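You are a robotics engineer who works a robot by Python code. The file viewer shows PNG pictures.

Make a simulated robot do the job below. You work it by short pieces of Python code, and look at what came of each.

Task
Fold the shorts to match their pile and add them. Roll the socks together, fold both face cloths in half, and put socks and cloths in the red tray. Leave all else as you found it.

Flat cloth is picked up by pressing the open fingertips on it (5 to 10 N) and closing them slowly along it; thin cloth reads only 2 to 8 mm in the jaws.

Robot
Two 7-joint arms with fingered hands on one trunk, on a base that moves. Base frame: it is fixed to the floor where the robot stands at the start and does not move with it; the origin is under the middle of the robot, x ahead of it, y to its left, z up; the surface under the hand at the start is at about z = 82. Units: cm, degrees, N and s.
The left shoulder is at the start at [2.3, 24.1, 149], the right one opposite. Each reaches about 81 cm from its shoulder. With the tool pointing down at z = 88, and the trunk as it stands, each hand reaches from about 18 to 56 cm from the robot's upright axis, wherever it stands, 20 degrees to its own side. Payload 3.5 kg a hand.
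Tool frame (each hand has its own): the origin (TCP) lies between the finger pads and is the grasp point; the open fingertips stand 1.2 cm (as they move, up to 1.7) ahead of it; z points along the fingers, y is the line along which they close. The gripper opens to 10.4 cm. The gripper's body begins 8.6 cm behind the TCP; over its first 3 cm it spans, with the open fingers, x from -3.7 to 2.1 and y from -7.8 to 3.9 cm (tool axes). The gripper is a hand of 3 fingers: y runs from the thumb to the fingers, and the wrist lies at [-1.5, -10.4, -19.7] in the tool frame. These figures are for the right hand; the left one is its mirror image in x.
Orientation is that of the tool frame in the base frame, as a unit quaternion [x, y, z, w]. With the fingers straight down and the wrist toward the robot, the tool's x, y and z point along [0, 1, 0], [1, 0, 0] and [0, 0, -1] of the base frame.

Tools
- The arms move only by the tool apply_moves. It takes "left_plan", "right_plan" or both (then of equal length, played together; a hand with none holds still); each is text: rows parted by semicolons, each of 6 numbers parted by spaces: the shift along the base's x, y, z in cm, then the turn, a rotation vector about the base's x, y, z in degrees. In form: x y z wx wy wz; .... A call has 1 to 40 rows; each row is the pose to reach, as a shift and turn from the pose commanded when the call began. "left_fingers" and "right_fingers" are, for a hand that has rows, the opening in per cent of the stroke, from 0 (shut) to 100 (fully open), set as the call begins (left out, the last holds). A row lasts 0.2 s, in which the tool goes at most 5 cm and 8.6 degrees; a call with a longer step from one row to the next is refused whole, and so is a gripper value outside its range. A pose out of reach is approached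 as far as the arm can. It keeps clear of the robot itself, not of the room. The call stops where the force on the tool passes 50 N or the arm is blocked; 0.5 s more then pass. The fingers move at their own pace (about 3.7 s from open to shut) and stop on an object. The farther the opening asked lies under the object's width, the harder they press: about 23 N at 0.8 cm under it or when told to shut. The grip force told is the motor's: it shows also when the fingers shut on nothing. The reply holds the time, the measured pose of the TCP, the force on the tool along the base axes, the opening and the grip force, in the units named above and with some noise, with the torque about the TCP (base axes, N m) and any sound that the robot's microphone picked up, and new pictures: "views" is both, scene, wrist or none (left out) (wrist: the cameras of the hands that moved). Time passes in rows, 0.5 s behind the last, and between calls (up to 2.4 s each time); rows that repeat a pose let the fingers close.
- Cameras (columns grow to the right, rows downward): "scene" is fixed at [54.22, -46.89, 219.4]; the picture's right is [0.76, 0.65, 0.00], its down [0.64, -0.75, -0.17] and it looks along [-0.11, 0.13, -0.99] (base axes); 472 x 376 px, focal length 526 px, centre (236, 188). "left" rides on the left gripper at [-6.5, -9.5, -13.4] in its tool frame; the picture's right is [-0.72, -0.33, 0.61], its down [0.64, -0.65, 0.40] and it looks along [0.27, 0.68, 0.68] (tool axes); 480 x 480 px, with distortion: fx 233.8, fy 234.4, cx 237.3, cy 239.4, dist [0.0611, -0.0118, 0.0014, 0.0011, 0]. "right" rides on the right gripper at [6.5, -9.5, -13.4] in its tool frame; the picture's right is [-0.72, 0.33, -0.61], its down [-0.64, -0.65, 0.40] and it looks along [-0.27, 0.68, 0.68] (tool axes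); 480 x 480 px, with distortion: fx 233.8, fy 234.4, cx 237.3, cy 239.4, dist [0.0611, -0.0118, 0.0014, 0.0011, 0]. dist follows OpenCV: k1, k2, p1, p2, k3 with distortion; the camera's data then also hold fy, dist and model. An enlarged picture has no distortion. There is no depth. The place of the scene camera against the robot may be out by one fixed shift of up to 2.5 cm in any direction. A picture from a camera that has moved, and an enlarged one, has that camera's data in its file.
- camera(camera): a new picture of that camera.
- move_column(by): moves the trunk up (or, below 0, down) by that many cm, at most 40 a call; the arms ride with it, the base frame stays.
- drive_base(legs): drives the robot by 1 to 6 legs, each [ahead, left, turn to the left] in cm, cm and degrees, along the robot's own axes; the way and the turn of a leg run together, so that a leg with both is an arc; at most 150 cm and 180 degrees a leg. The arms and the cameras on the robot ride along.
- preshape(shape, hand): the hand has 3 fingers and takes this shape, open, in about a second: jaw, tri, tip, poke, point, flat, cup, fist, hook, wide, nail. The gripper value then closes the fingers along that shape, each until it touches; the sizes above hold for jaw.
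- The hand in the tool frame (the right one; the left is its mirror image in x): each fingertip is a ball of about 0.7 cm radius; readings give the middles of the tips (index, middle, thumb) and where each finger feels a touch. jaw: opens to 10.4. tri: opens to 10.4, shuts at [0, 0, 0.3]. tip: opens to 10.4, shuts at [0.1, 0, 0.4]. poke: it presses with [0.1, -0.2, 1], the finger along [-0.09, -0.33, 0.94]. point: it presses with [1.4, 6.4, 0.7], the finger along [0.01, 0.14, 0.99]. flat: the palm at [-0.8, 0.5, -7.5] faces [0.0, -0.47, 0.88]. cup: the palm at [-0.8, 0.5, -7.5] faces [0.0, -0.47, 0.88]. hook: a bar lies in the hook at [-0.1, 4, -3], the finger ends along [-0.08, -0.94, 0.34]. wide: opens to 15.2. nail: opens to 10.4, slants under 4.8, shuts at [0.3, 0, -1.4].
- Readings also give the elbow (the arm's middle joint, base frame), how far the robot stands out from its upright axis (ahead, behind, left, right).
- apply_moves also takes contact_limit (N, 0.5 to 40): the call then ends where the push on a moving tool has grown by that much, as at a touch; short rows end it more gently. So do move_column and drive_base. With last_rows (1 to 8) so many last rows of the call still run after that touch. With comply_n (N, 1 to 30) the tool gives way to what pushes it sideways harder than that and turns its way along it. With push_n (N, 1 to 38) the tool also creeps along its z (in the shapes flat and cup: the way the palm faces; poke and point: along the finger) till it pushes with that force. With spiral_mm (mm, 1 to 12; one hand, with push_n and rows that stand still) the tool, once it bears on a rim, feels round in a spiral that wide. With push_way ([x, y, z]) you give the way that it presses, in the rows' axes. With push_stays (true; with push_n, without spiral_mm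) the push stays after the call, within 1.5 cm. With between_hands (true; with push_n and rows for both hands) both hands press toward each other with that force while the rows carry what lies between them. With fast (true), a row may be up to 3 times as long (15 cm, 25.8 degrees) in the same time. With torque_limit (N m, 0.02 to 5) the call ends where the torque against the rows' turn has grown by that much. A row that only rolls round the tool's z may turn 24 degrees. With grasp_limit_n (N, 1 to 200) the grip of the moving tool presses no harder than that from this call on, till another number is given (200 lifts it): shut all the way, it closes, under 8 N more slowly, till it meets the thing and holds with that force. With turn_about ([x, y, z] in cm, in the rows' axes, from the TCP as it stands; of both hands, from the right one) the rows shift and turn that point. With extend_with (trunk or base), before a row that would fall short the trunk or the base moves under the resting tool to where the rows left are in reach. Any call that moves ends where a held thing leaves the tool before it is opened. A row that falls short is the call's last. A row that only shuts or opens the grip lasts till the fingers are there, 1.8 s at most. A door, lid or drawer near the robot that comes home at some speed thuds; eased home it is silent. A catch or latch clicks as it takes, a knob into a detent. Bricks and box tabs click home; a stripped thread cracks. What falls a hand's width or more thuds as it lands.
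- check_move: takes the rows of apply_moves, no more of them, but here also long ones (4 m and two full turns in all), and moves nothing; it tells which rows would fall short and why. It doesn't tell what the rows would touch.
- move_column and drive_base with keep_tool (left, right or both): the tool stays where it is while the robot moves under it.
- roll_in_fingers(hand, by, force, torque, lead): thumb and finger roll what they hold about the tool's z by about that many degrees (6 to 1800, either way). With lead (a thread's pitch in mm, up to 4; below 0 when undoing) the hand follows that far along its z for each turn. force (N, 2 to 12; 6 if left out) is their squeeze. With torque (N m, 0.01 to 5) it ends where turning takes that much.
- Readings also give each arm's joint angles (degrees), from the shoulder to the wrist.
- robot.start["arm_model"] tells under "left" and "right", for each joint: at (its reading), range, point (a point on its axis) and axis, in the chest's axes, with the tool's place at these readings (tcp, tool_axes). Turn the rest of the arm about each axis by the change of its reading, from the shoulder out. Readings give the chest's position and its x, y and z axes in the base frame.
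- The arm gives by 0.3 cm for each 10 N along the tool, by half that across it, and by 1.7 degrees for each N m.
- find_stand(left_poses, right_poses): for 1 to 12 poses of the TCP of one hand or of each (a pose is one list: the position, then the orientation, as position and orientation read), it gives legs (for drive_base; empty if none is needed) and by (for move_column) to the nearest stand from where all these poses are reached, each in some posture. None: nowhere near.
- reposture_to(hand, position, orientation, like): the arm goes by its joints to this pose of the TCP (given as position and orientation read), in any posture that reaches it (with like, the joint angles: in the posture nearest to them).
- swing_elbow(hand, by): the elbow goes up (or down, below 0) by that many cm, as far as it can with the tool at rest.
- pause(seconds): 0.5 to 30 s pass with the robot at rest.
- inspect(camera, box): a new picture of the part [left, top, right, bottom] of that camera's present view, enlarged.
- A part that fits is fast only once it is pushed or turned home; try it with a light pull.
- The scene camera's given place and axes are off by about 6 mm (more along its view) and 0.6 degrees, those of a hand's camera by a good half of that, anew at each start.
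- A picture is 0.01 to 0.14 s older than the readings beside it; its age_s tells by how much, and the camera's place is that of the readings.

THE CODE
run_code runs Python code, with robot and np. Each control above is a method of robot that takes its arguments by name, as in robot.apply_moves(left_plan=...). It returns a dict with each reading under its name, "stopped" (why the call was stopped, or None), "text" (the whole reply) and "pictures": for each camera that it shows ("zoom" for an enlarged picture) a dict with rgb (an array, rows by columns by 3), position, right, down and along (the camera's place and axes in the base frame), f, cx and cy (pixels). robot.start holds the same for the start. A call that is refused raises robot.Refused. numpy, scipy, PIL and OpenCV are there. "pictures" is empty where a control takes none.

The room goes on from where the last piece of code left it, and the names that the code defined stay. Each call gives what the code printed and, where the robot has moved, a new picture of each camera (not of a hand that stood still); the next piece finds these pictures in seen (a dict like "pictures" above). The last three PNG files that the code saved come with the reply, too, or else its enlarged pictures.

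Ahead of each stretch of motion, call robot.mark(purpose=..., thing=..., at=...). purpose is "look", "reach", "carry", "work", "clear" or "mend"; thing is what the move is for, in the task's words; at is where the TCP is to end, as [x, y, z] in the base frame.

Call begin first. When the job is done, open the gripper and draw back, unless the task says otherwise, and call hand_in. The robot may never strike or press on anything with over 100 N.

Request:
begin()

```text
The code runs in /workdir/runs/start0.
time_s: 0.0
left_position: [28.32, -2.03, 102.0]
left_orientation: [0.707, 0.707, 0.0, 0.0]
left_ft_force: [0.0, 0.0, 0.0]
left_ft_torque: [0.0, 0.0, 0.0]
left_grip_width: 10.36
left_grasp_force: 0.1
left_shape: jaw
left_fingertips: [[-0.6, 5.8, 0.31], [1.03, 5.84, 0.43], [0.04, -5.92, 0.12]]
left_joint angles: [0.5, 3.6, -59.3, 105.1, -29.7, -82.5, 58.4]
left_elbow: [3.8, 23.5, 118.7]
right_position: [28.18, -36.36, 103.19]
right_orientation: [0.706, 0.708, 0.001, 0.001]
right_ft_force: [0.0, 0.0, 0.0]
right_ft_torque: [0.0, 0.0, 0.0]
right_grip_width: 10.36
right_grasp_force: 0.0
right_shape: jaw
right_fingertips: [[0.55, 5.73, 0.36], [-1.15, 5.9, 0.41], [0.0, -5.81, 0.16]]
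right_joint angles: [-35.4, 36.6, 8.0, 121.7, 24.2, -48.6, 16.8]
right_elbow: [-9.5, -42.4, 127.9]
trunk travel left (down, up): [-58.4, 17.0]
robot x, y, heading: [-0.4, 0.19, 0.0]
stands out: [36.0, 24.0, 31.0, 49.0]
chest position: [0.26, -0.0, 148.99]
chest axes: [[1.0, 0.0, -0.0072], [0.0, 1.0, 0.0], [0.0072, 0.0, 1.0]]
at 0 s; pictures: scene, right, left
```

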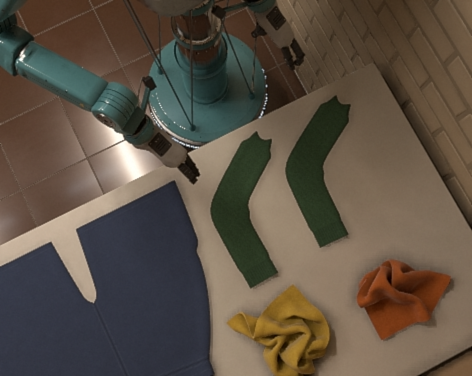

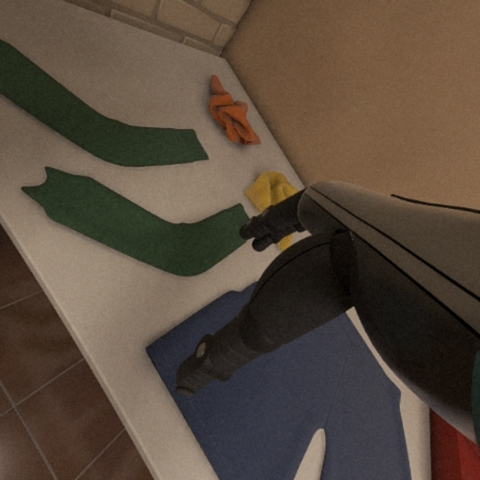

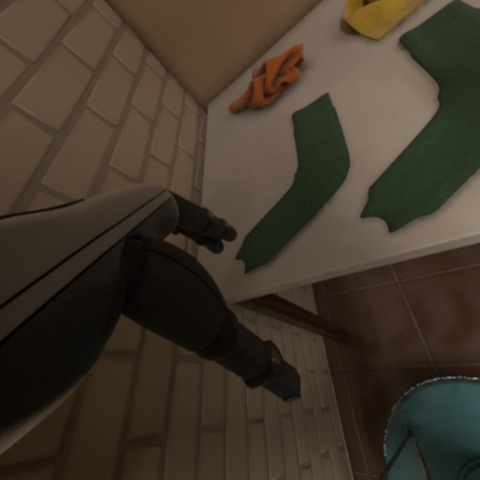

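```python
import numpy as np, cv2, json
from PIL import Image
print(robot.start.keys())
for k,v in robot.start['pictures'].items():
    print(k,{a:(b if a!='rgb' else b.shape) for a,b in v.items()})
print(robot.start['arm_model'])
print([m for m in dir(robot) if not m.startswith('_')])
for k,v in robot.start['pictures'].items():
    im=Image.fromarray(v['rgb']); im=im.resize((im.width*2,im.height*2),Image.LANCZOS); im.save(f's_{k}.png')
```

```text
dict_keys(['stopped', 'text', 'time_s', 'left_position', 'left_orientation', 'left_ft_force', 'left_ft_torque', 'left_grip_width', 'left_grasp_force', 'left_shape', 'left_fingertips', 'left_joint angles', 'left_elbow', 'right_position', 'right_orientation', 'right_ft_force', 'right_ft_torque', 'right_grip_width', 'right_grasp_force', 'right_shape', 'right_fingertips', 'right_joint angles', 'right_elbow', 'trunk travel left (down, up)', 'robot x, y, heading', 'stands out', 'chest position', 'chest axes', 'pictures', 'arm_model'])
scene {'position': array([ 54.22, -46.89, 219.4 ]), 'right': array([0.7614, 0.6483, 0.    ]), 'down': array([ 0.6394, -0.7509, -0.1652]), 'along': array([-0.1071,  0.1258, -0.9863]), 'f': 525.7, 'cx': 236.0, 'cy': 188.0, 'age_s': 0.104, 'rgb': (376, 472, 3)}
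right {'position': array([ 18.72, -29.89, 116.66]), 'right': array([ 0.3269, -0.7188,  0.6136]), 'down': array([-0.6504, -0.6422, -0.4058]), 'along': array([ 0.6857, -0.2663, -0.6774]), 'f': 233.8, 'cx': 237.3, 'cy': 239.4, 'fy': 234.4, 'dist': array([ 0.0611, -0.0118,  0.0014,  0.0011,  0.    ]), 'model': 'radial', 'age_s': 0.083, 'rgb': (480, 480, 3)}
left {'position': array([ 18.87,  -8.53, 115.28]), 'right': array([-0.3261, -0.7192, -0.6135]), 'down': array([-0.6527,  0.6407, -0.4042]), 'along': array([ 0.6838,  0.2687, -0.6784]), 'f': 233.8, 'cx': 237.3, 'cy': 239.4, 'fy': 234.4, 'dist': array([ 0.0611, -0.0118,  0.0014,  0.0011,  0.    ]), 'model': 'radial', 'age_s': 0.094, 'rgb': (480, 480, 3)}
{'left': {'at': [0.48, 3.57, -59.28, 105.09, -29.69, -82.53, 58.42], 'range': [[-66.0, 170.0], [-23.0, 147.0], [-147.0, 147.0], [2.0, 144.0], [-164.0, 164.0], [-115.0, 115.0], [-172.0, 172.0]], 'point': [[2.0, 17.35, 0.0], [2.0, 24.05, 0.0], [2.08, 24.62, -9.03], [3.72, 23.46, -30.24], [8.5, 15.47, -31.16], [17.81, -0.52, -27.14], [21.15, -0.52, -31.5]], 'axis': [[0.0, -1.0, 0.0], [1.0, 0.0, 0.0084], [-0.0084, -0.0623, 0.998], [-0.8594, -0.5098, -0.039], [-0.4914, 0.8446, -0.2123], [-0.6766, -0.5238, -0.5176], [-0.6076, 0.0, 0.7942]], 'slides': [False, False, False, False, False, False, False], 'tcp': [28.39, -2.03, -46.78], 'tool_axes': [[-0.0001, 1.0, -0.0001], [1.0, 0.0001, 0.0073], [0.0073, -0.0001, -1.0]]}, 'right': {'at': [-35.44, 36.61, 8.01, 121.73, 24.2, -48.62, 16.75], 'range': [[-66.0, 170.0], [-23.0, 147.0], [-147.0, 147.0], [2.0, 144.0], [-164.0, 164.0], [-115.0, 115.0], [-172.0, 172.0]], 'point': [[2.0, -17.35, 0.0], [2.0, -24.05, 0.0], [-2.21, -29.45, -5.92], [-9.58, -42.36, -21.18], [-0.77, -42.04, -24.32], [17.63, -37.9, -25.96], [20.98, -37.89, -30.32]], 'axis':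 [[0.0, -1.0, 0.0], [-0.8148, 0.0, 0.5798], [-0.4654, -0.5964, -0.654], [0.2289, -0.7949, 0.5619], [0.972, 0.2185, -0.0868], [0.2309, -0.9571, 0.1753], [0.6089, 0.0016, -0.7932]], 'slides': [False, False, False, False, False, False, False], 'tcp': [28.25, -36.36, -45.59], 'tool_axes': [[-0.0023, 1.0, 0.0002], [1.0, 0.0023, 0.0089], [0.0089, 0.0002, -1.0]]}}
['Refused', 'start']
at 0 s; pictures: s_scene.png, s_right.png, s_left.png
```

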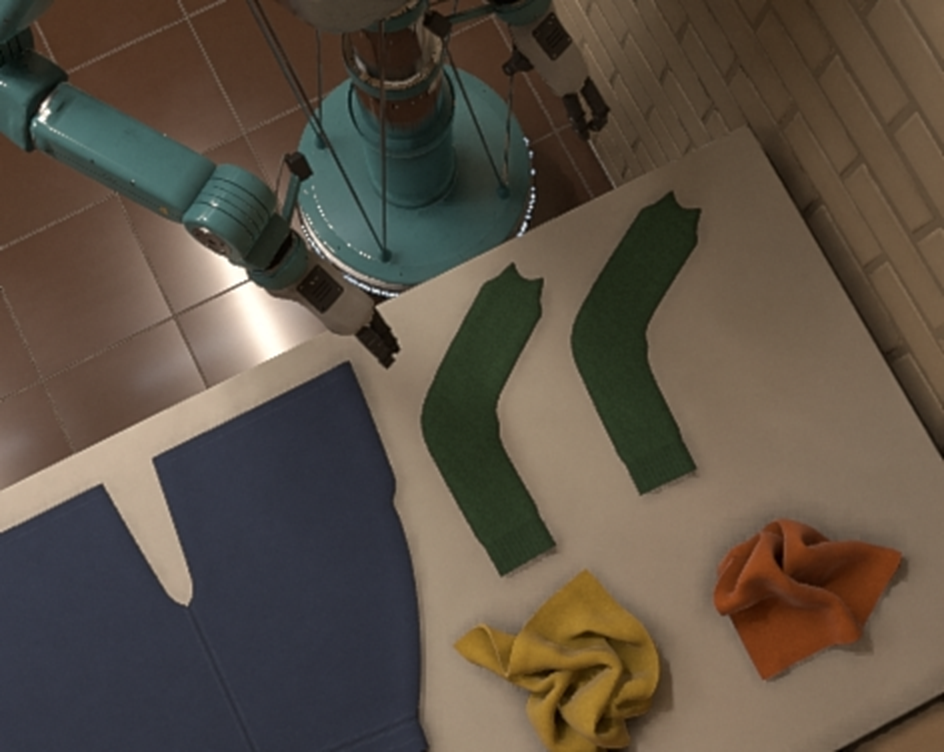

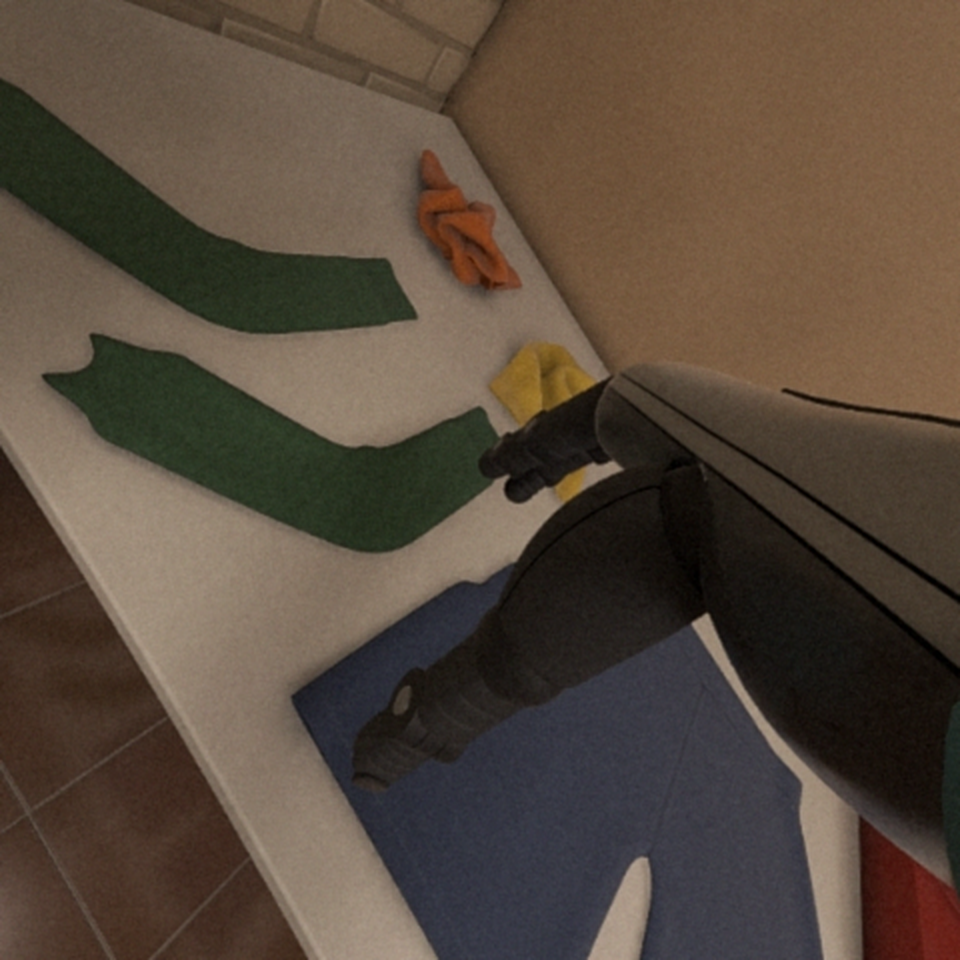

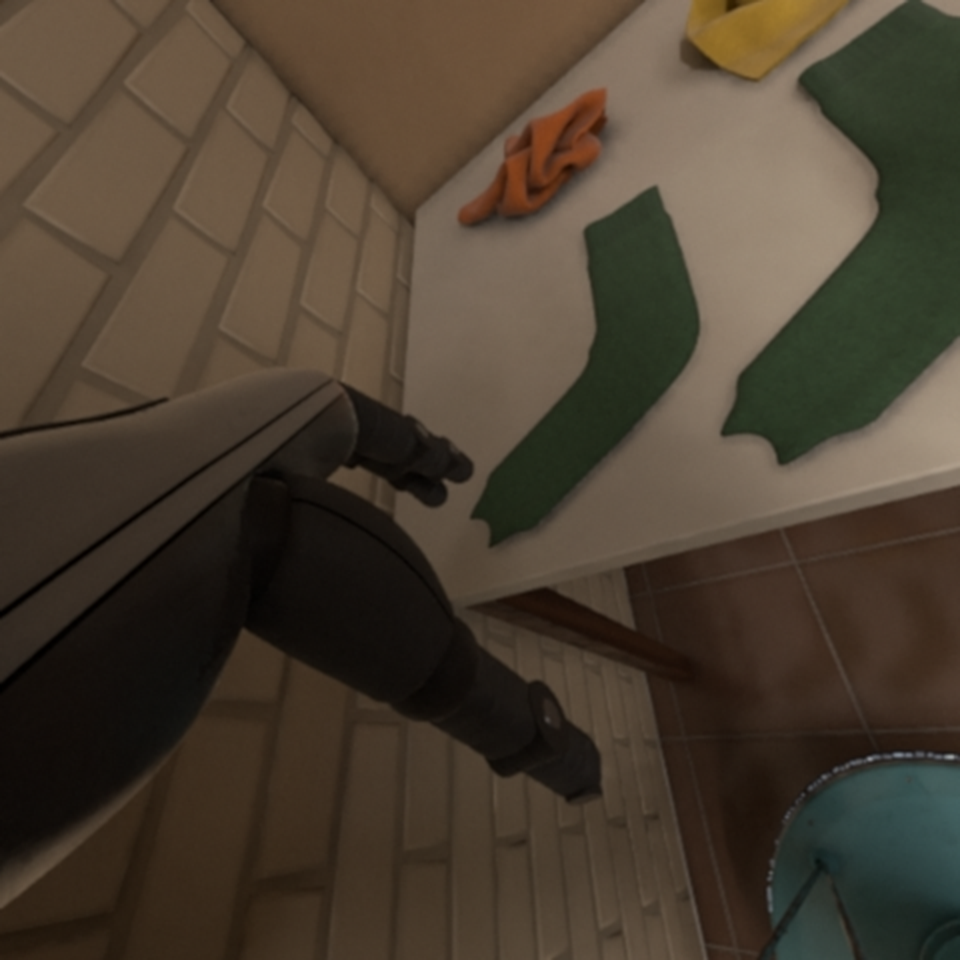

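```python
from scipy.spatial.transform import Rotation as Rot
from PIL import ImageDraw
TZ=82.0
def Kd(p):
    K=np.array([[p['f'],0,p['cx']],[0,p.get('fy',p['f']),p['cy']],[0,0,1.]])
    d=np.array(p['dist'],float) if p.get('dist') is not None else np.zeros(5)
    return K,d
def Rc(p): return np.array([p['right'],p['down'],p['along']],float)
def ray(p,u,v):
    K,d=Kd(p)
    x=cv2.undistortPointsIter(np.array([[[u,v]]],float),K,d,None,None,(cv2.TERM_CRITERIA_COUNT|cv2.TERM_CRITERIA_EPS,50,1e-9))[0,0]
    r=Rc(p).T@np.array([x[0],x[1],1.]); return r/np.linalg.norm(r)
def hit(p,u,v,z=None):
    z=TZ if z is None else z
    r=ray(p,u,v); o=np.array(p['position'],float); return o+r*(z-o[2])/r[2]
def proj(p,P):
    P=np.asarray(P,float); K,d=Kd(p)
    c=(P-np.array(p['position']))@Rc(p).T
    z=c[...,2]; zz=np.where(z>1e-3,z,1e-3)
    x=c[...,0]/zz;y=c[...,1]/zz;r2=x*x+y*y
    rad=1+d[0]*r2+d[1]*r2*r2
    xd=x*rad+2*d[2]*x*y+d[3]*(r2+2*x*x); yd=y*rad+d[2]*(r2+2*y*y)+2*d[3]*x*y
    u=K[0,0]*xd+K[0,2]; v=K[1,1]*yd+K[1,2]
    bad=(z<=1e-3)|(r2>3.2)
    return np.stack([np.where(bad,-1e4,u),np.where(bad,-1e4,v)],-1)
def ortho(p,xr=(20,100),yr=(-130,30),s=7,z=None,grid=10,gain=1.0,raw=False):
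    z=TZ if z is None else z
    # picture: up = +x, left = +y
    xs=xr[1]-(np.arange(int((xr[1]-xr[0])*s))+.5)/s; ys=yr[1]-(np.arange(int((yr[1]-yr[0])*s))+.5)/s
    X,Y=np.meshgrid(xs,ys,indexing='ij')
    uv=proj(p,np.stack([X,Y,np.full_like(X,z)],-1)).astype(np.float32)
    im=cv2.remap(p['rgb'],uv[...,0],uv[...,1],cv2.INTER_CUBIC)
    im=np.clip(im.astype(float)*gain,0,255).astype(np.uint8)
    if raw: return im
    return gridify(im,xr,yr,s,grid)
def gridify(im,xr,yr,s,grid):
    im=Image.fromarray(im).convert('RGBA'); ov=Image.new('RGBA',im.size,(0,0,0,0)); dr=ImageDraw.Draw(ov)
    if grid:
        for x in np.arange(np.ceil(xr[0]/grid)*grid,xr[1]+.01,grid):
            r=(xr[1]-x)*s; dr.line([(0,r),(im.width,r)],fill=(255,255,255,60)); dr.text((2,r-11),f'{x:g}',fill=(255,255,0,255))
        for y in np.arange(np.ceil(yr[0]/grid)*grid,yr[1]+.01,grid):
            c=(yr[1]-y)*s; dr.line([(c,0),(c,im.height)],fill=(255,255,255,60)); dr.text((c+2,2),f'{y:g}',fill=(0,255,255,255))
    return Image.alpha_composite(im,ov).convert('RGB')
P0=robot.start['pictures']
ortho(P0['scene'],gain=1.3).save('o1.png'); ortho(P0['right'],xr=(20,110),yr=(-160,30),s=6,gain=1.5).save('o2.png'); ortho(P0['left'],gain=1.5).save('o3.png')
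```

```text
at 0 s; pictures: o1.png, o2.png, o3.png
```

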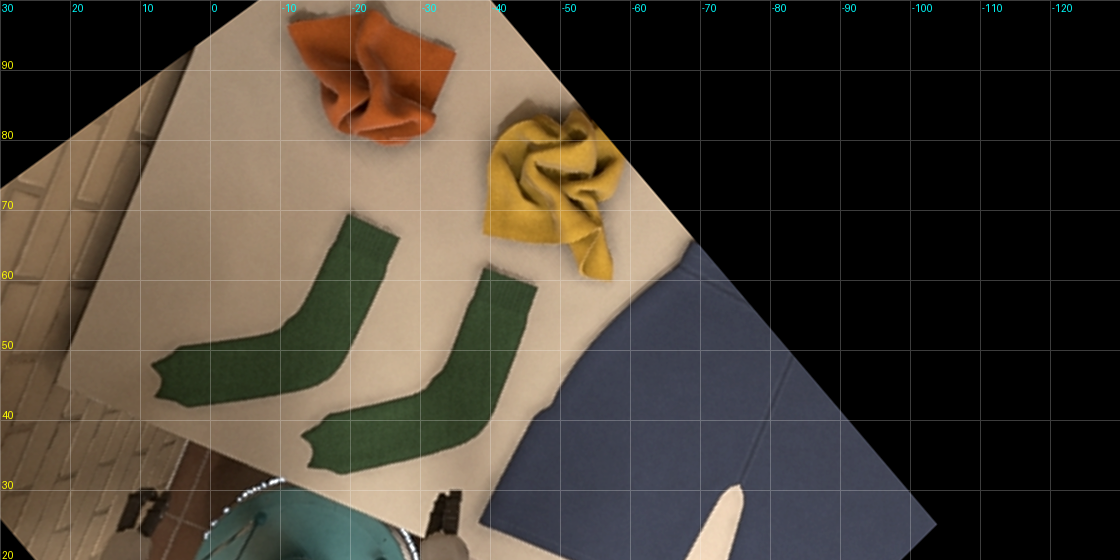

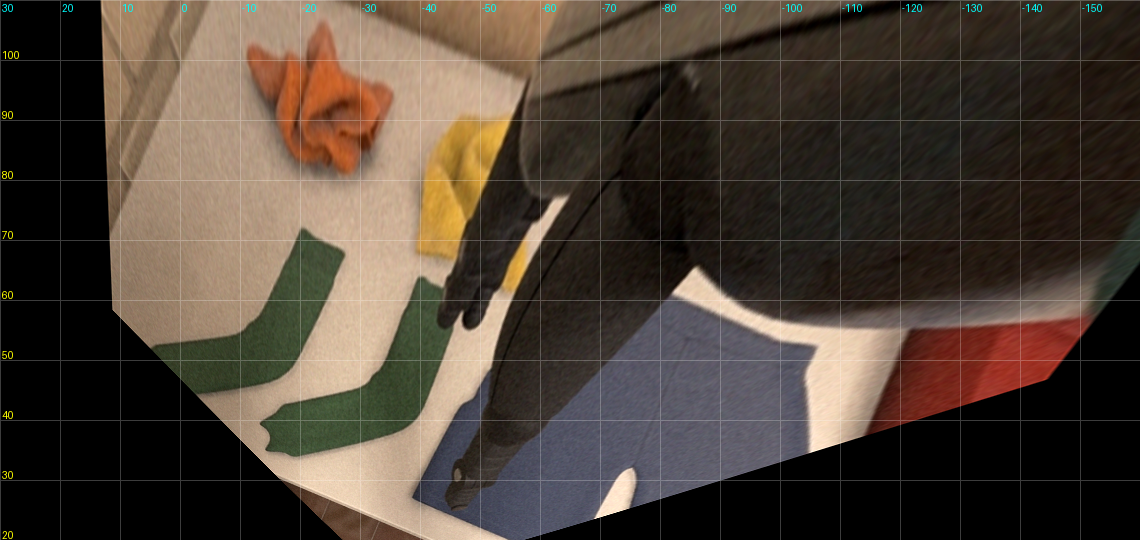

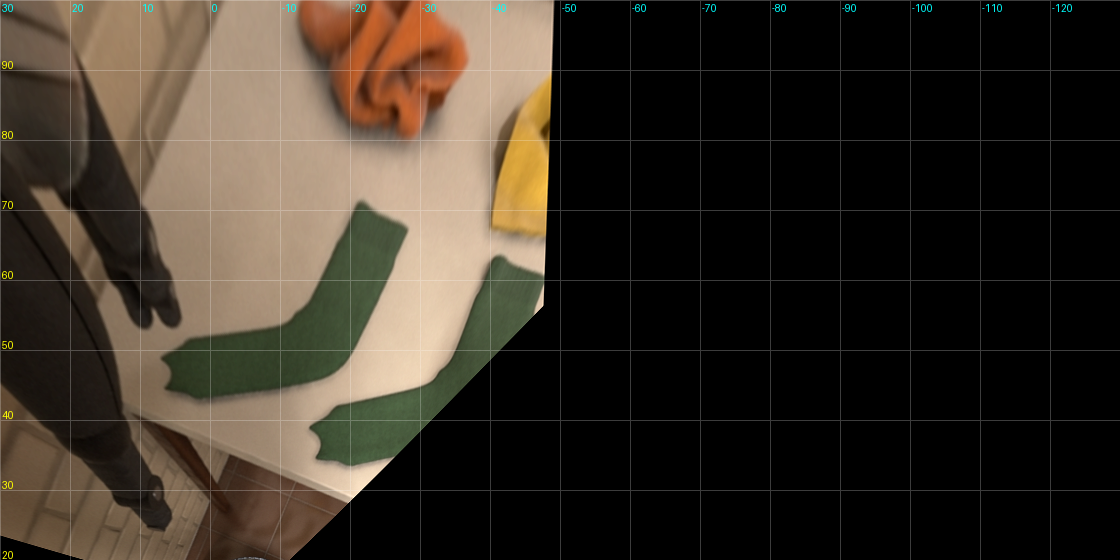

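```python
def show(p,name,scale=1,gain=1.0):
    im=Image.fromarray(np.clip(p['rgb'].astype(float)*gain,0,255).astype(np.uint8))
    if scale!=1: im=im.resize((int(im.width*scale),int(im.height*scale)),Image.LANCZOS)
    im.save(name)
r=robot.inspect(camera='right',box=[300,300,480,480]); z=r['pictures']['zoom']; print({a:(b if a!='rgb' else b.shape) for a,b in z.items()}); show(z,'a.png',gain=1.6)
r=robot.inspect(camera='scene',box=[216,240,472,376]); z2=r['pictures']['zoom']; print({a:(b if a!='rgb' else b.shape) for a,b in z2.items()}); show(z2,'b.png',gain=1.4,scale=2)
r=robot.inspect(camera='scene',box=[190,80,380,300]); z3=r['pictures']['zoom']; show(z3,'c.png',gain=1.6,scale=2)
S=P0['scene']
for uv in [(0,245),(165,167),(305,96),(373,62),(472,228),(424,376),(472,352)]: print(uv,hit(S,*uv).round(1))
```

```text
{'position': array([ 18.72, -29.89, 116.66]), 'right': array([ 0.3269, -0.7188,  0.6136]), 'down': array([-0.6504, -0.6422, -0.4058]), 'along': array([ 0.6857, -0.2663, -0.6774]), 'f': 656.9, 'cx': -166.8, 'cy': -160.0, 'age_s': 0.083, 'rgb': (480, 480, 3)}
{'position': array([ 54.22, -46.89, 219.4 ]), 'right': array([0.7614, 0.6483, 0.    ]), 'down': array([ 0.6394, -0.7509, -0.1652]), 'along': array([-0.1071,  0.1258, -0.9863]), 'f': 969.3, 'cx': 36.9, 'cy': 29.4, 'age_s': 0.104, 'rgb': (376, 472, 3)}
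(0, 245) [  2.3 -80.6  82. ]
(165, 167) [ 21.2 -37.3  82. ]
(305, 96) [37.1  2.2 82. ]
(373, 62) [45.2 22.  82. ]
(472, 228) [93.2  2.6 82. ]
(424, 376) [106.  -35.2  82. ]
(472, 352) [111.7 -22.7  82. ]
at 0 s; pictures: a.png, b.png, c.png
```

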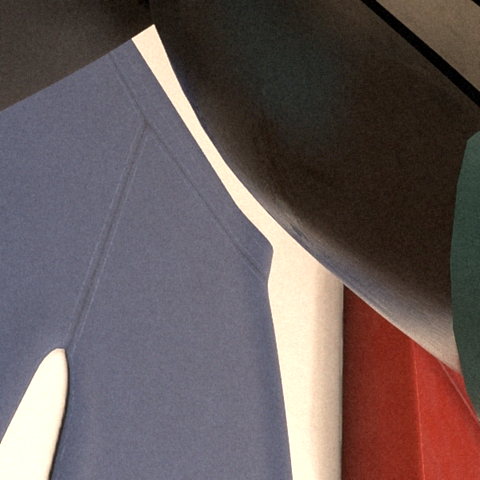

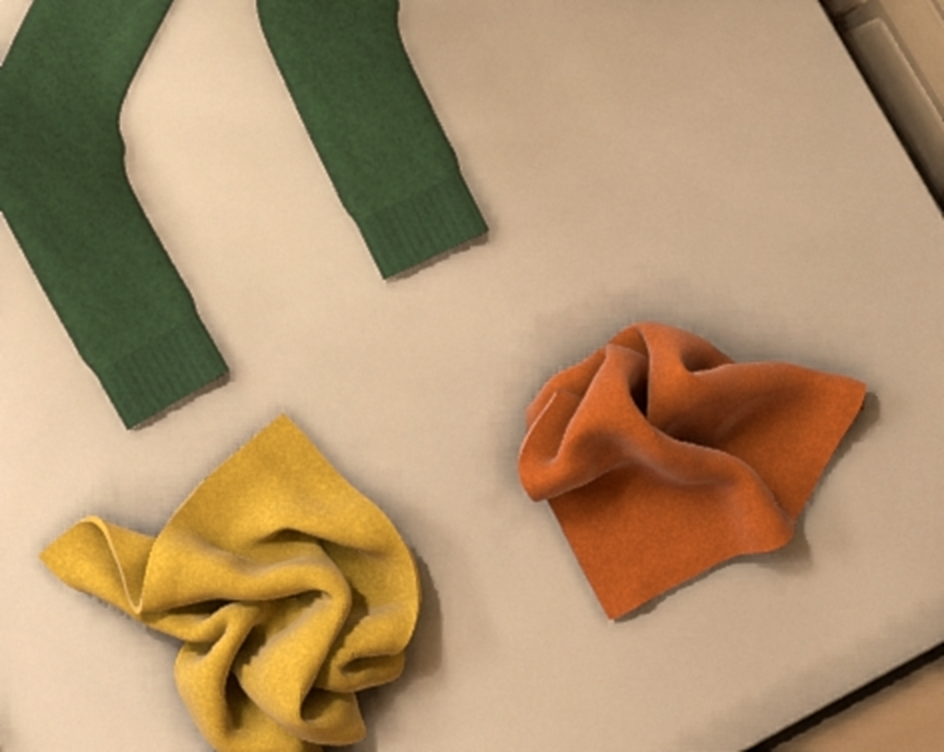

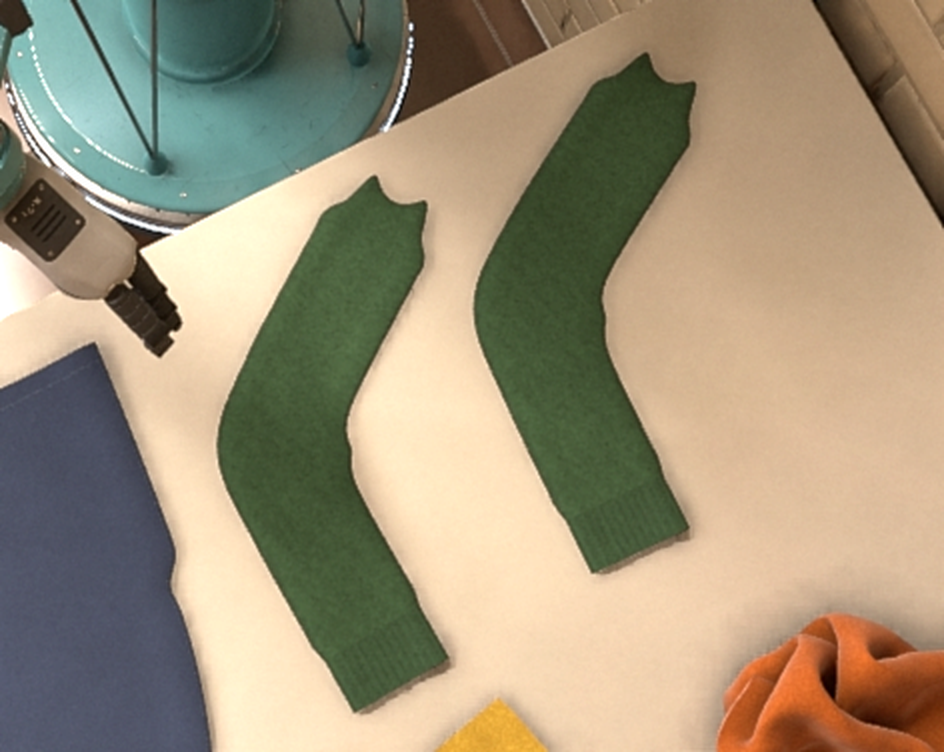

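```python
TH=np.radians(-22.7)
U=np.array([np.cos(TH),np.sin(TH),0]); V=np.array([-np.sin(TH),np.cos(TH),0]); Z=np.array([0,0,1.])
RT=np.stack([U,V,Z],1)   # table->base
def B(t): return RT@np.array(t,float)
def T(b): return RT.T@np.array(b,float)
def hitT(p,u,v,z=None): return T(hit(p,u,v,z))
def orthoT(p,ur=(25,115),vr=(-110,45),s=7,z=None,grid=10,gain=1.0,raw=False):
    z=TZ if z is None else z
    us=ur[1]-(np.arange(int((ur[1]-ur[0])*s))+.5)/s; vs=vr[1]-(np.arange(int((vr[1]-vr[0])*s))+.5)/s
    X,Y=np.meshgrid(us,vs,indexing='ij')
    uv=proj(p,np.stack([X,Y,np.full_like(X,z)],-1)@RT.T).astype(np.float32)
    im=cv2.remap(p['rgb'],uv[...,0],uv[...,1],cv2.INTER_CUBIC)
    im=np.clip(im.astype(float)*gain,0,255).astype(np.uint8)
    if raw: return im
    return gridify(im,ur,vr,s,grid)
R0=Rot.from_matrix(np.array([[0,1,0],[1,0,0],[0,0,-1.]]).T)
def ori(yaw=0,pitch=0,roll=0):
    # table frame: yaw about z (left +), pitch: fingers lean forward (+), roll about forward axis
    return Rot.from_euler('z',np.degrees(TH)+yaw,degrees=True)*Rot.from_euler('y',-pitch,degrees=True)*Rot.from_euler('x',roll,degrees=True)*R0
def pose(t,o): return list(B(t).round(2))+list(o.as_quat().round(4))
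orthoT(S,gain=1.4).save('o1.png')
orthoT(S,z=0,ur=(-80,60),vr=(-130,50),s=5,gain=1.4).save('o2.png')
orthoT(P0['right'],vr=(-130,30),gain=1.5).save('o3.png')
for u in [70,78,84,88,92,98]:
    r=robot.find_stand(left_poses=[pose([u,-38,83],ori())],right_poses=[pose([u,-78,83],ori())])
    print(u,r.get('text'))
```

```text
70 legs: [[7.5, -45.0, 0.0]]
by: -30.0
78 legs: [[7.5, -52.5, 0.0], [0.0, 0.0, -15.0]]
by: -30.0
84 legs: [[7.5, -52.5, 0.0], [0.0, 0.0, -30.0]]
by: -30.0
88 legs: [[7.5, -52.5, 0.0], [0.0, 0.0, -30.0]]
by: -30.0
92 legs: [[7.5, -52.5, 0.0], [0.0, 0.0, -15.0]]
by: -30.0
98 legs: None
by: None
at 0 s; pictures: scene, o1.png, o2.png, o3.png
```

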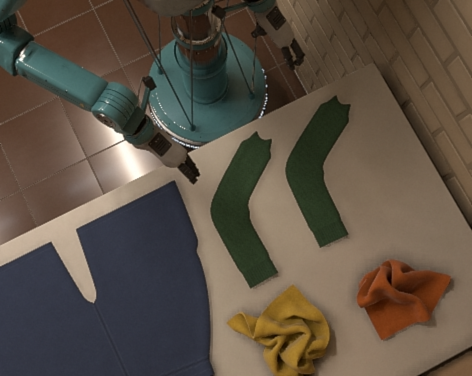

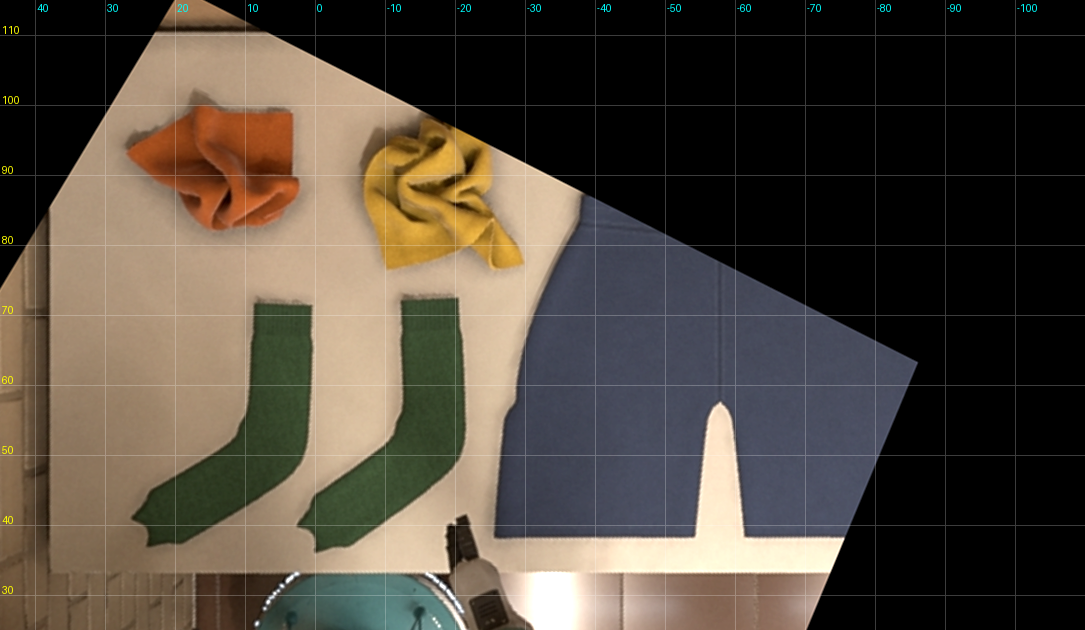

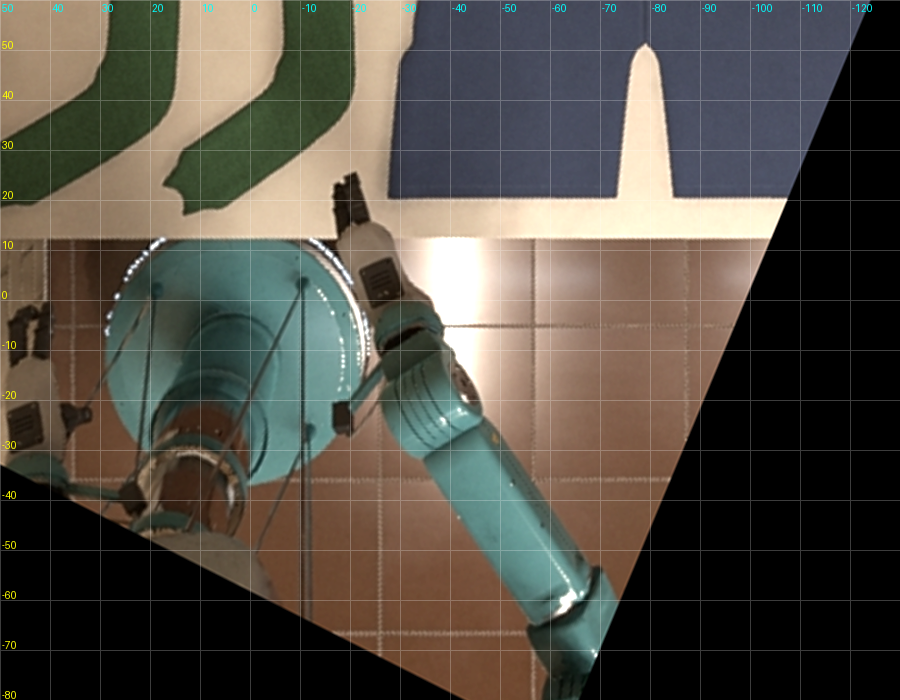

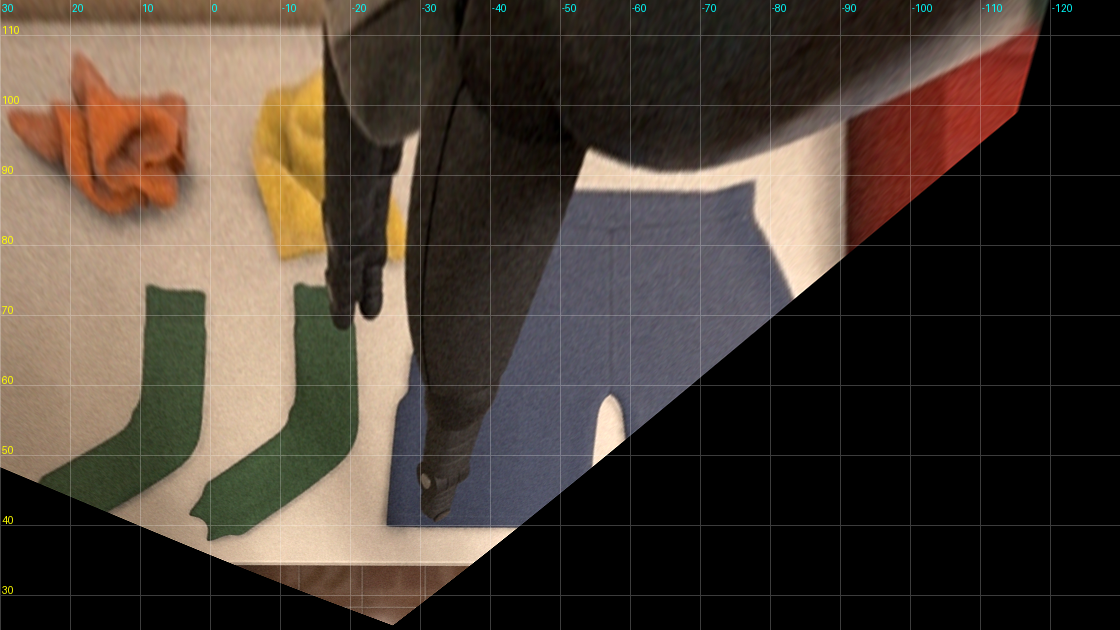

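```python
from scipy.optimize import least_squares
AM=robot.start['arm_model']
def rod(a,t):
    a=np.array(a,float);a/=np.linalg.norm(a);K=np.array([[0,-a[2],a[1]],[a[2],0,-a[0]],[-a[1],a[0],0]])
    return np.eye(3)+np.sin(t)*K+(1-np.cos(t))*K@K
def fk(h,q):
    m=AM[h];R=np.eye(3);t=np.zeros(3);pts=[]
    for i in range(7):
        p=np.array(m['point'][i]);pts.append(R@p+t)
        Ri=rod(m['axis'][i],np.radians(q[i]-m['at'][i]))
        t=R@(p-Ri@p)+t;R=R@Ri
    A=np.array(m['tool_axes']).T
    return R@np.array(m['tcp'])+t,R@A,np.array(pts)
for h in ['left','right']:
    p,R,pts=fk(h,[0,0,0,0,0,0,0]);print(h,p.round(1),R.round(2),pts.round(1))
    p,R,pts=fk(h,[0,0,0,90,0,0,0]);print(h,p.round(1),R.round(2),pts.round(1))
print(robot.check_move(right_plan='20 0 0 0 0 0;40 0 -10 0 0 0'))
```

```text
left [ -1.5  22.5 -80. ] [[ 0.   0.8 -0.6]
 [ 1.  -0.   0. ]
 [ 0.  -0.6 -0.8]] [[  2.   17.4   0. ]
 [  2.   24.    0. ]
 [  2.   24.1  -9. ]
 [  4.9  24.  -30.2]
 [  2.   24.  -39.1]
 [  2.   24.1 -58. ]
 [  2.   24.1 -63.5]]
left [ 54.7  22.5 -36.6] [[ 0.   0.6  0.8]
 [ 1.  -0.   0. ]
 [ 0.   0.8 -0.6]] [[  2.   17.4   0. ]
 [  2.   24.    0. ]
 [  2.   24.1  -9. ]
 [  4.9  24.  -30.2]
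 [ 13.8  24.  -33. ]
 [ 32.7  24.  -33. ]
 [ 38.2  24.1 -33. ]]
right [ -1.5 -22.5 -80. ] [[ 0.   0.8 -0.6]
 [ 1.   0.   0. ]
 [ 0.  -0.6 -0.8]] [[  2.  -17.4   0. ]
 [  2.  -24.    0. ]
 [  2.  -24.1  -9.1]
 [  4.9 -24.1 -30.2]
 [  2.  -24.1 -39.1]
 [  2.  -24.  -58. ]
 [  2.  -24.  -63.5]]
right [ 54.8 -22.5 -36.6] [[-0.   0.6  0.8]
 [ 1.  -0.   0. ]
 [ 0.   0.8 -0.6]] [[  2.  -17.4   0. ]
 [  2.  -24.    0. ]
 [  2.  -24.1  -9.1]
 [  4.9 -24.1 -30.2]
 [ 13.8 -24.  -33. ]
 [ 32.7 -24.  -33. ]
 [ 38.2 -24.  -33. ]]
{'stopped': None, 'text': 'right hand would fall short: row 2 (row 2: the arm is stretched; short by 9.7 cm and 0.0 degrees; the last pose is in reach with the trunk moved by -30.0 cm; with extend_with the robot looks for a place from which the rows are in reach)\nright fingertips at the last pose, as now bent (base frame): [[74.0, -35.7, 92.9], [74.1, -37.4, 92.8], [62.3, -36.4, 93.0]]', 'right hand would fall short': 'row 2 (row 2: the arm is stretched; short by 9.7 cm and 0.0 degrees; the last pose is in reach with the trunk moved by -30.0 cm; with extend_with the robot looks for a place from which the rows are in reach)', 'right fingertips at the last pose, as now bent (base frame)': [[74.0, -35.7, 92.9], [74.1, -37.4, 92.8], [62.3, -36.4, 93.0]], 'pictures': {}}
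at 0 s; pictures: scene
```

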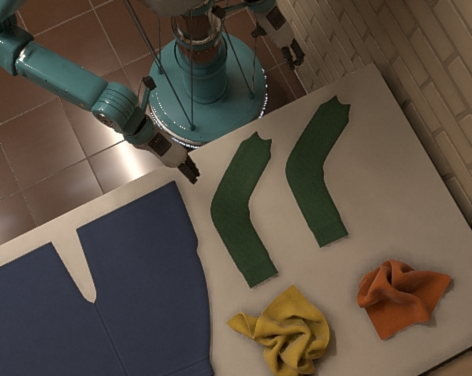

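```python
def ik(h,p,R,q0,w=0.002):
    lo=np.array(AM[h]['range'])[:,0]+2;hi=np.array(AM[h]['range'])[:,1]-2
    q0=np.clip(np.array(q0,float),lo+.1,hi-.1)
    def f(q):
        pp,RR,_=fk(h,q)
        return np.r_[pp-p,np.degrees(Rot.from_matrix(RR@R.T).as_rotvec())*.3,w*(q-q0)]
    s=least_squares(f,q0,bounds=(lo,hi),max_nfev=60)
    e=f(s.x);return s.x,np.linalg.norm(e[:3]),np.linalg.norm(e[3:6])/.3
def ikT(h,t,o,stand,q0=None):
    # stand=(u,v,heading rel. table,chest z)
    Rb=Rot.from_euler('z',np.degrees(TH)+stand[2],degrees=True).as_matrix()
    c=B([stand[0]+0.6,stand[1],stand[3]])
    if q0 is None: q0=[20,25,0,80,0,-40,0]
    q,ep,er=ik(h,Rb.T@(B(t)-c),Rb.T@o.as_matrix(),q0)
    pts=fk(h,q)[2]
    return q,ep,er,T(Rb@pts[3]+c),T(Rb@pts[5]+c)
for cz in [149,139,129,124,119]:
    out=[]
    for lat in [24,0,-15]:
        best=0
        for d in np.arange(40,76,1):
            q,ep,er,el,wr=ikT('left',[d,lat,83],ori(),(0,0,0,cz))
            if ep<.2 and er<1: best=(d,el[2].round())
        out.append(best)
    print(cz,out)
```

```text
149 [(np.int64(48), np.float64(123.0)), (np.int64(40), np.float64(124.0)), 0]
139 [(np.int64(58), np.float64(117.0)), (np.int64(53), np.float64(120.0)), 0]
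129 [(np.int64(65), np.float64(114.0)), (np.int64(60), np.float64(115.0)), (np.int64(46), np.float64(112.0))]
124 [(np.int64(67), np.float64(110.0)), (np.int64(62), np.float64(110.0)), (np.int64(49), np.float64(110.0))]
119 [(np.int64(69), np.float64(110.0)), (np.int64(64), np.float64(108.0)), (np.int64(52), np.float64(108.0))]
at 0 s; pictures: none, as the robot has not moved
```

```python
L=P0['left']
print(hitT(L,345,338,0),hitT(L,346,328,0), hitT(L,400,262), hitT(L,228,303), hitT(L,470,236))
r=robot.inspect(camera='left',box=[200,240,400,440]); show(r['pictures']['zoom'],'a.png',gain=2.5,scale=1.5)
r=robot.inspect(camera='scene',box=[100,0,320,175]); show(r['pictures']['zoom'],'b.png',gain=1.6,scale=2)
```

```text
[37.97568193 29.86953984  0.        ] [41.81196564 28.38884666  0.        ] [33.41634896 -0.31431574 82.        ] [33.73335323 27.08707947 82.        ] [34.43521426 -7.02137377 82.        ]
at 0 s; pictures: a.png, b.png
```

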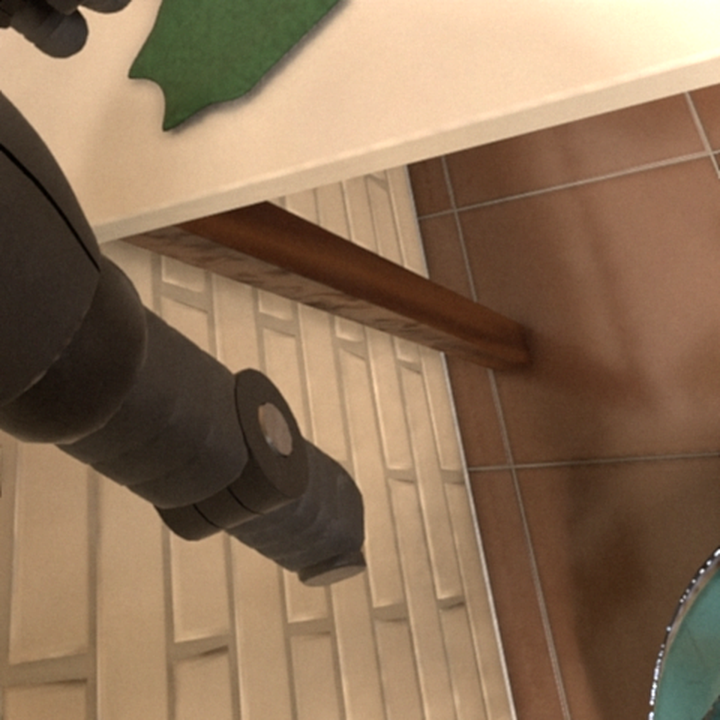

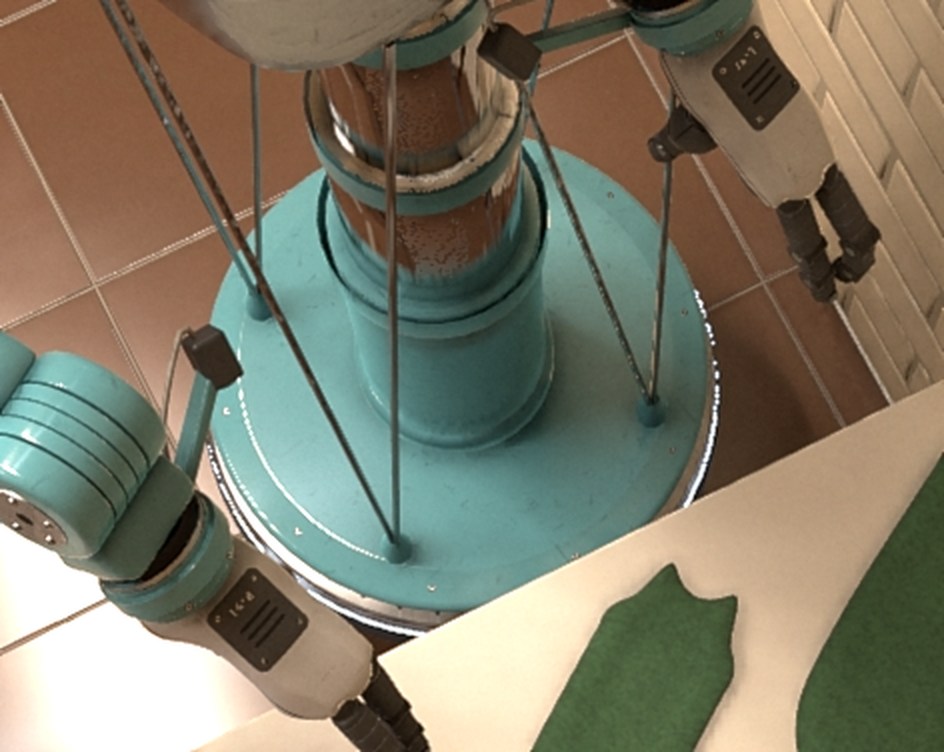

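```python
ST=dict(robot.start)
LOG=[]
def upd(r):
    global ST
    for k,v in r.items():
        if k not in('pictures','text'): ST[k]=v
    LOG.append(r); return r
def cur(h): return T(ST[h+'_position']),Rot.from_quat(ST[h+'_orientation'])
def ypr(o):
    m=Rot.from_euler('z',-np.degrees(TH),degrees=True)*o*R0.inv()
    a=m.as_euler('ZYX',degrees=True); return np.array([a[0],-a[1],a[2]])
def stand():
    x,y,hd=ST['robot x, y, heading']; t=T([x,y,0]); return (t[0],t[1],hd-np.degrees(TH),ST['chest position'][2])
def rep(r=None):
    if r is not None: print('stopped:',r.get('stopped'),'t',r.get('time_s'), {k:v for k,v in r.items() if k not in robot.start and k!='pictures'})
    for h in['left','right']:
        p,o=cur(h); print(h[0],p.round(2),'ypr',ypr(o).round(1),'F',T(ST[h+'_ft_force']).round(1),'w',ST[h+'_grip_width'],'g',ST[h+'_grasp_force'],'elb',T(ST[h+'_elbow']).round(0),'q',np.round(ST[h+'_joint angles']).astype(int).tolist())
    print('stand',np.round(stand(),1))
def mark(purpose,thing,t): robot.mark(purpose=purpose,thing=thing,at=[float(x) for x in B(t).round(1)])
def leg_to(u,v,hd=None):
    su,sv,sh,_=stand(); hd=sh if hd is None else hd
    th=np.radians(hd-sh); d=Rot.from_euler('z',-sh,degrees=True).apply([u-su,v-sv,0])[:2]
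    if abs(th)>1e-4:
        Vm=np.array([[np.sin(th),-(1-np.cos(th))],[1-np.cos(th),np.sin(th)]])/th; d=np.linalg.solve(Vm,d)
    return [round(float(d[0]),2),round(float(d[1]),2),round(float(hd-sh),2)]
def drive(u,v,hd=None,**k):
    lg=leg_to(u,v,hd); r=upd(robot.drive_base(legs=[lg],**k)); print('leg',lg); rep(r); return r
mark('reach','shorts',[53,-68,103])
r=drive(13,-45)
print(r['text'])
```

```text
leg [-4.97, -46.72, 0.0]
stopped: None t 3.9 {}
l [ 40.62 -35.79 102.01] ypr [23.3 -0.   0. ] F [0.  0.2 0.2] w 10.36 g 0.1 elb [ 10. -19. 119.] q [8, 7, -67, 105, -24, -86, 66]
r [ 54.06 -67.38 103.18] ypr [23.3  0.2 -0. ] F [ 0.1  0.6 -0.3] w 10.36 g 0.0 elb [ 22. -88. 128.] q [-35, 37, 8, 122, 24, -49, 17]
stand [ 13.7 -45.3  23.4 149. ]
time_s: 3.9
left_position: [23.66, -48.69, 102.01]
left_orientation: [0.703, 0.711, 0.0, 0.0]
left_ft_force: [0.1, 0.2, 0.2]
left_ft_torque: [-0.02, 0.05, -0.03]
left_grip_width: 10.36
left_grasp_force: 0.1
left_shape: jaw
left_fingertips: [[-0.6, 5.8, 0.31], [1.03, 5.84, 0.43], [0.04, -5.92, 0.12]]
left_joint angles: [7.5, 7.1, -66.6, 105.1, -24.5, -86.4, 65.9]
left_elbow: [2.2, -21.6, 119.1]
right_position: [23.87, -83.02, 103.18]
right_orientation: [0.703, 0.711, 0.001, 0.001]
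right_ft_force: [0.3, 0.5, -0.3]
right_ft_torque: [-0.08, 0.02, -0.02]
right_grip_width: 10.36
right_grasp_force: 0.0
right_shape: jaw
right_fingertips: [[0.55, 5.73, 0.36], [-1.15, 5.9, 0.41], [0.0, -5.81, 0.16]]
right_joint angles: [-35.4, 36.6, 8.0, 121.8, 24.2, -48.7, 16.8]
right_elbow: [-13.7, -89.4, 127.9]
trunk travel left (down, up): [-58.4, 17.0]
robot x, y, heading: [-4.8, -47.1, 0.7]
stands out: [36.0, 24.0, 32.0, 50.0]
chest position: [-4.42, -46.96, 148.97]
chest axes: [[0.9999, 0.0101, -0.0071], [-0.0101, 0.9999, 0.0004], [0.0071, -0.0004, 1.0]]
at 4 s; pictures: scene, right, left
```

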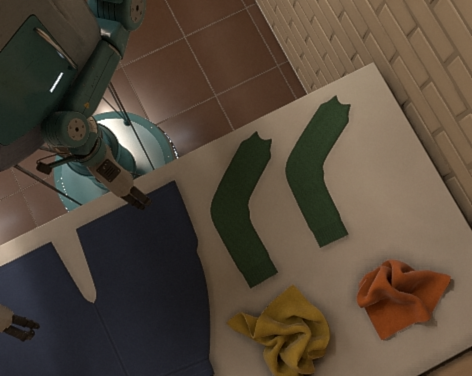

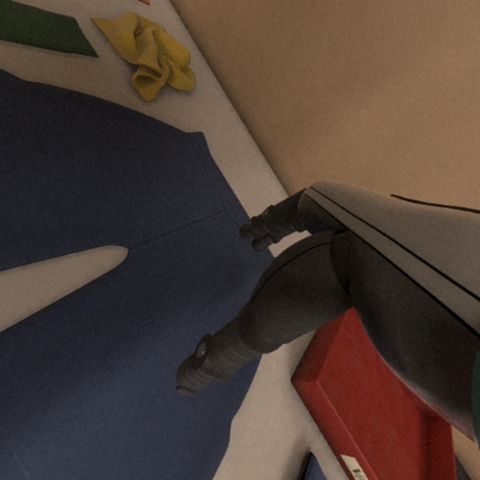

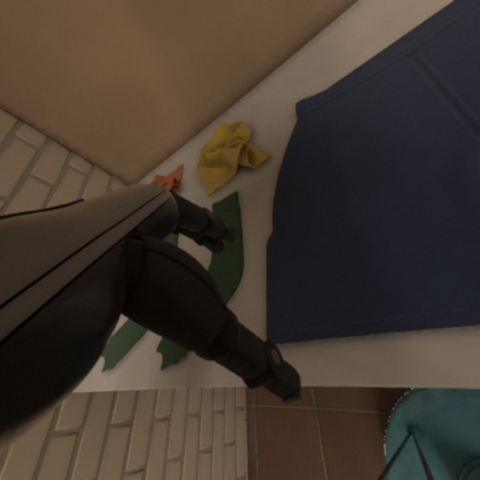

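```python
from scipy.spatial.transform import Slerp
from scipy.interpolate import PchipInterpolator
def build(paths,step=4.0,ang=7.5,n=None,hold=0,start=None):
    """paths: {hand:[(pos,rot),...]} same count; smooth curve from the present pose through them"""
    hs=list(paths); K=len(paths[hs[0]])
    P={};O={}
    for h in hs:
        p0,o0=cur(h) if start is None else start[h]
        P[h]=[p0];O[h]=[o0]
        for p,o in paths[h]:
            P[h].append(P[h][-1] if p is None else np.array(p,float)); O[h].append(O[h][-1] if o is None else o)
    seg=[max(1e-3,max(max(np.linalg.norm(P[h][i+1]-P[h][i])/step,np.degrees((O[h][i+1]*O[h][i].inv()).magnitude())/ang) for h in hs)) for i in range(K)]
    tk=np.r_[0,np.cumsum(seg)]
    N=n or max(1,int(np.ceil(tk[-1])))
    while True:
        ts=np.linspace(0,tk[-1],N+1); ts[-1]=tk[-1]; out={};ok=True
        for h in hs:
            pp=PchipInterpolator(tk,np.array(P[h]))(ts); oo=Slerp(tk,Rot.concatenate(O[h]))(ts)
            if np.linalg.norm(np.diff(pp,axis=0),axis=1).max()>4.9 or np.degrees((oo[1:]*oo[:-1].inv()).magnitude()).max()>8.4: ok=False
            rows=[np.r_[B(pp[i]-pp[0]),np.degrees((oo[i]*oo[0].inv()).as_rotvec())] for i in range(1,N+1)]
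            rows+= [rows[-1]]*hold
            out[h+'_plan']='; '.join(' '.join(f'{x:.2f}' for x in r) for r in rows)
        if ok: return out
        N+=1
def pct(w): return float(np.clip(w/10.4*100,0,100))
def move(left=None,right=None,lw=None,rw=None,step=4.0,ang=7.5,n=None,hold=0,check=False,quiet=False,**k):
    paths={}
    if left is not None: paths['left']=left
    if right is not None: paths['right']=right
    pl=build(paths,step,ang,n,hold)
    if check:
        r=robot.check_move(**pl); print('rows',len(list(pl.values())[0].split(';')),r['text']); return r
    if lw is not None: k['left_fingers']=pct(lw)
    if rw is not None: k['right_fingers']=pct(rw)
    r=upd(robot.apply_moves(**pl,**k))
    if not quiet: rep(r)
    return r
tg=[([52,-80,114],ori(-45))]
move(right=tg,check=True)
mark('look','pile of shorts',tg[0][0])
r=move(right=tg)
```

```text
rows 10 every row is in reach
right fingertips at the last pose, as now bent (base frame): [[19.9, -99.0, 113.7], [18.3, -99.7, 113.6], [14.9, -88.4, 113.8]]
stopped: None t 6.3 {"right joints allow a turn about the tool's z of": [50.0, -280.0]}
l [ 40.62 -35.79 102.  ] ypr [23.3 -0.   0. ] F [-0.   0.1  0. ] w 10.36 g 0.0 elb [ 10. -19. 119.] q [8, 7, -67, 105, -25, -86, 66]
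r [ 51.92 -79.99 114.07] ypr [-45.  -0.   0.] F [ 0.7  0.3 -0.1] w 10.36 g 0.1 elb [ 18. -80. 123.] q [-28, 16, 31, 141, -2, -98, 51]
stand [ 13.8 -45.3  23.4 149. ]
at 6 s; pictures: scene, right
```

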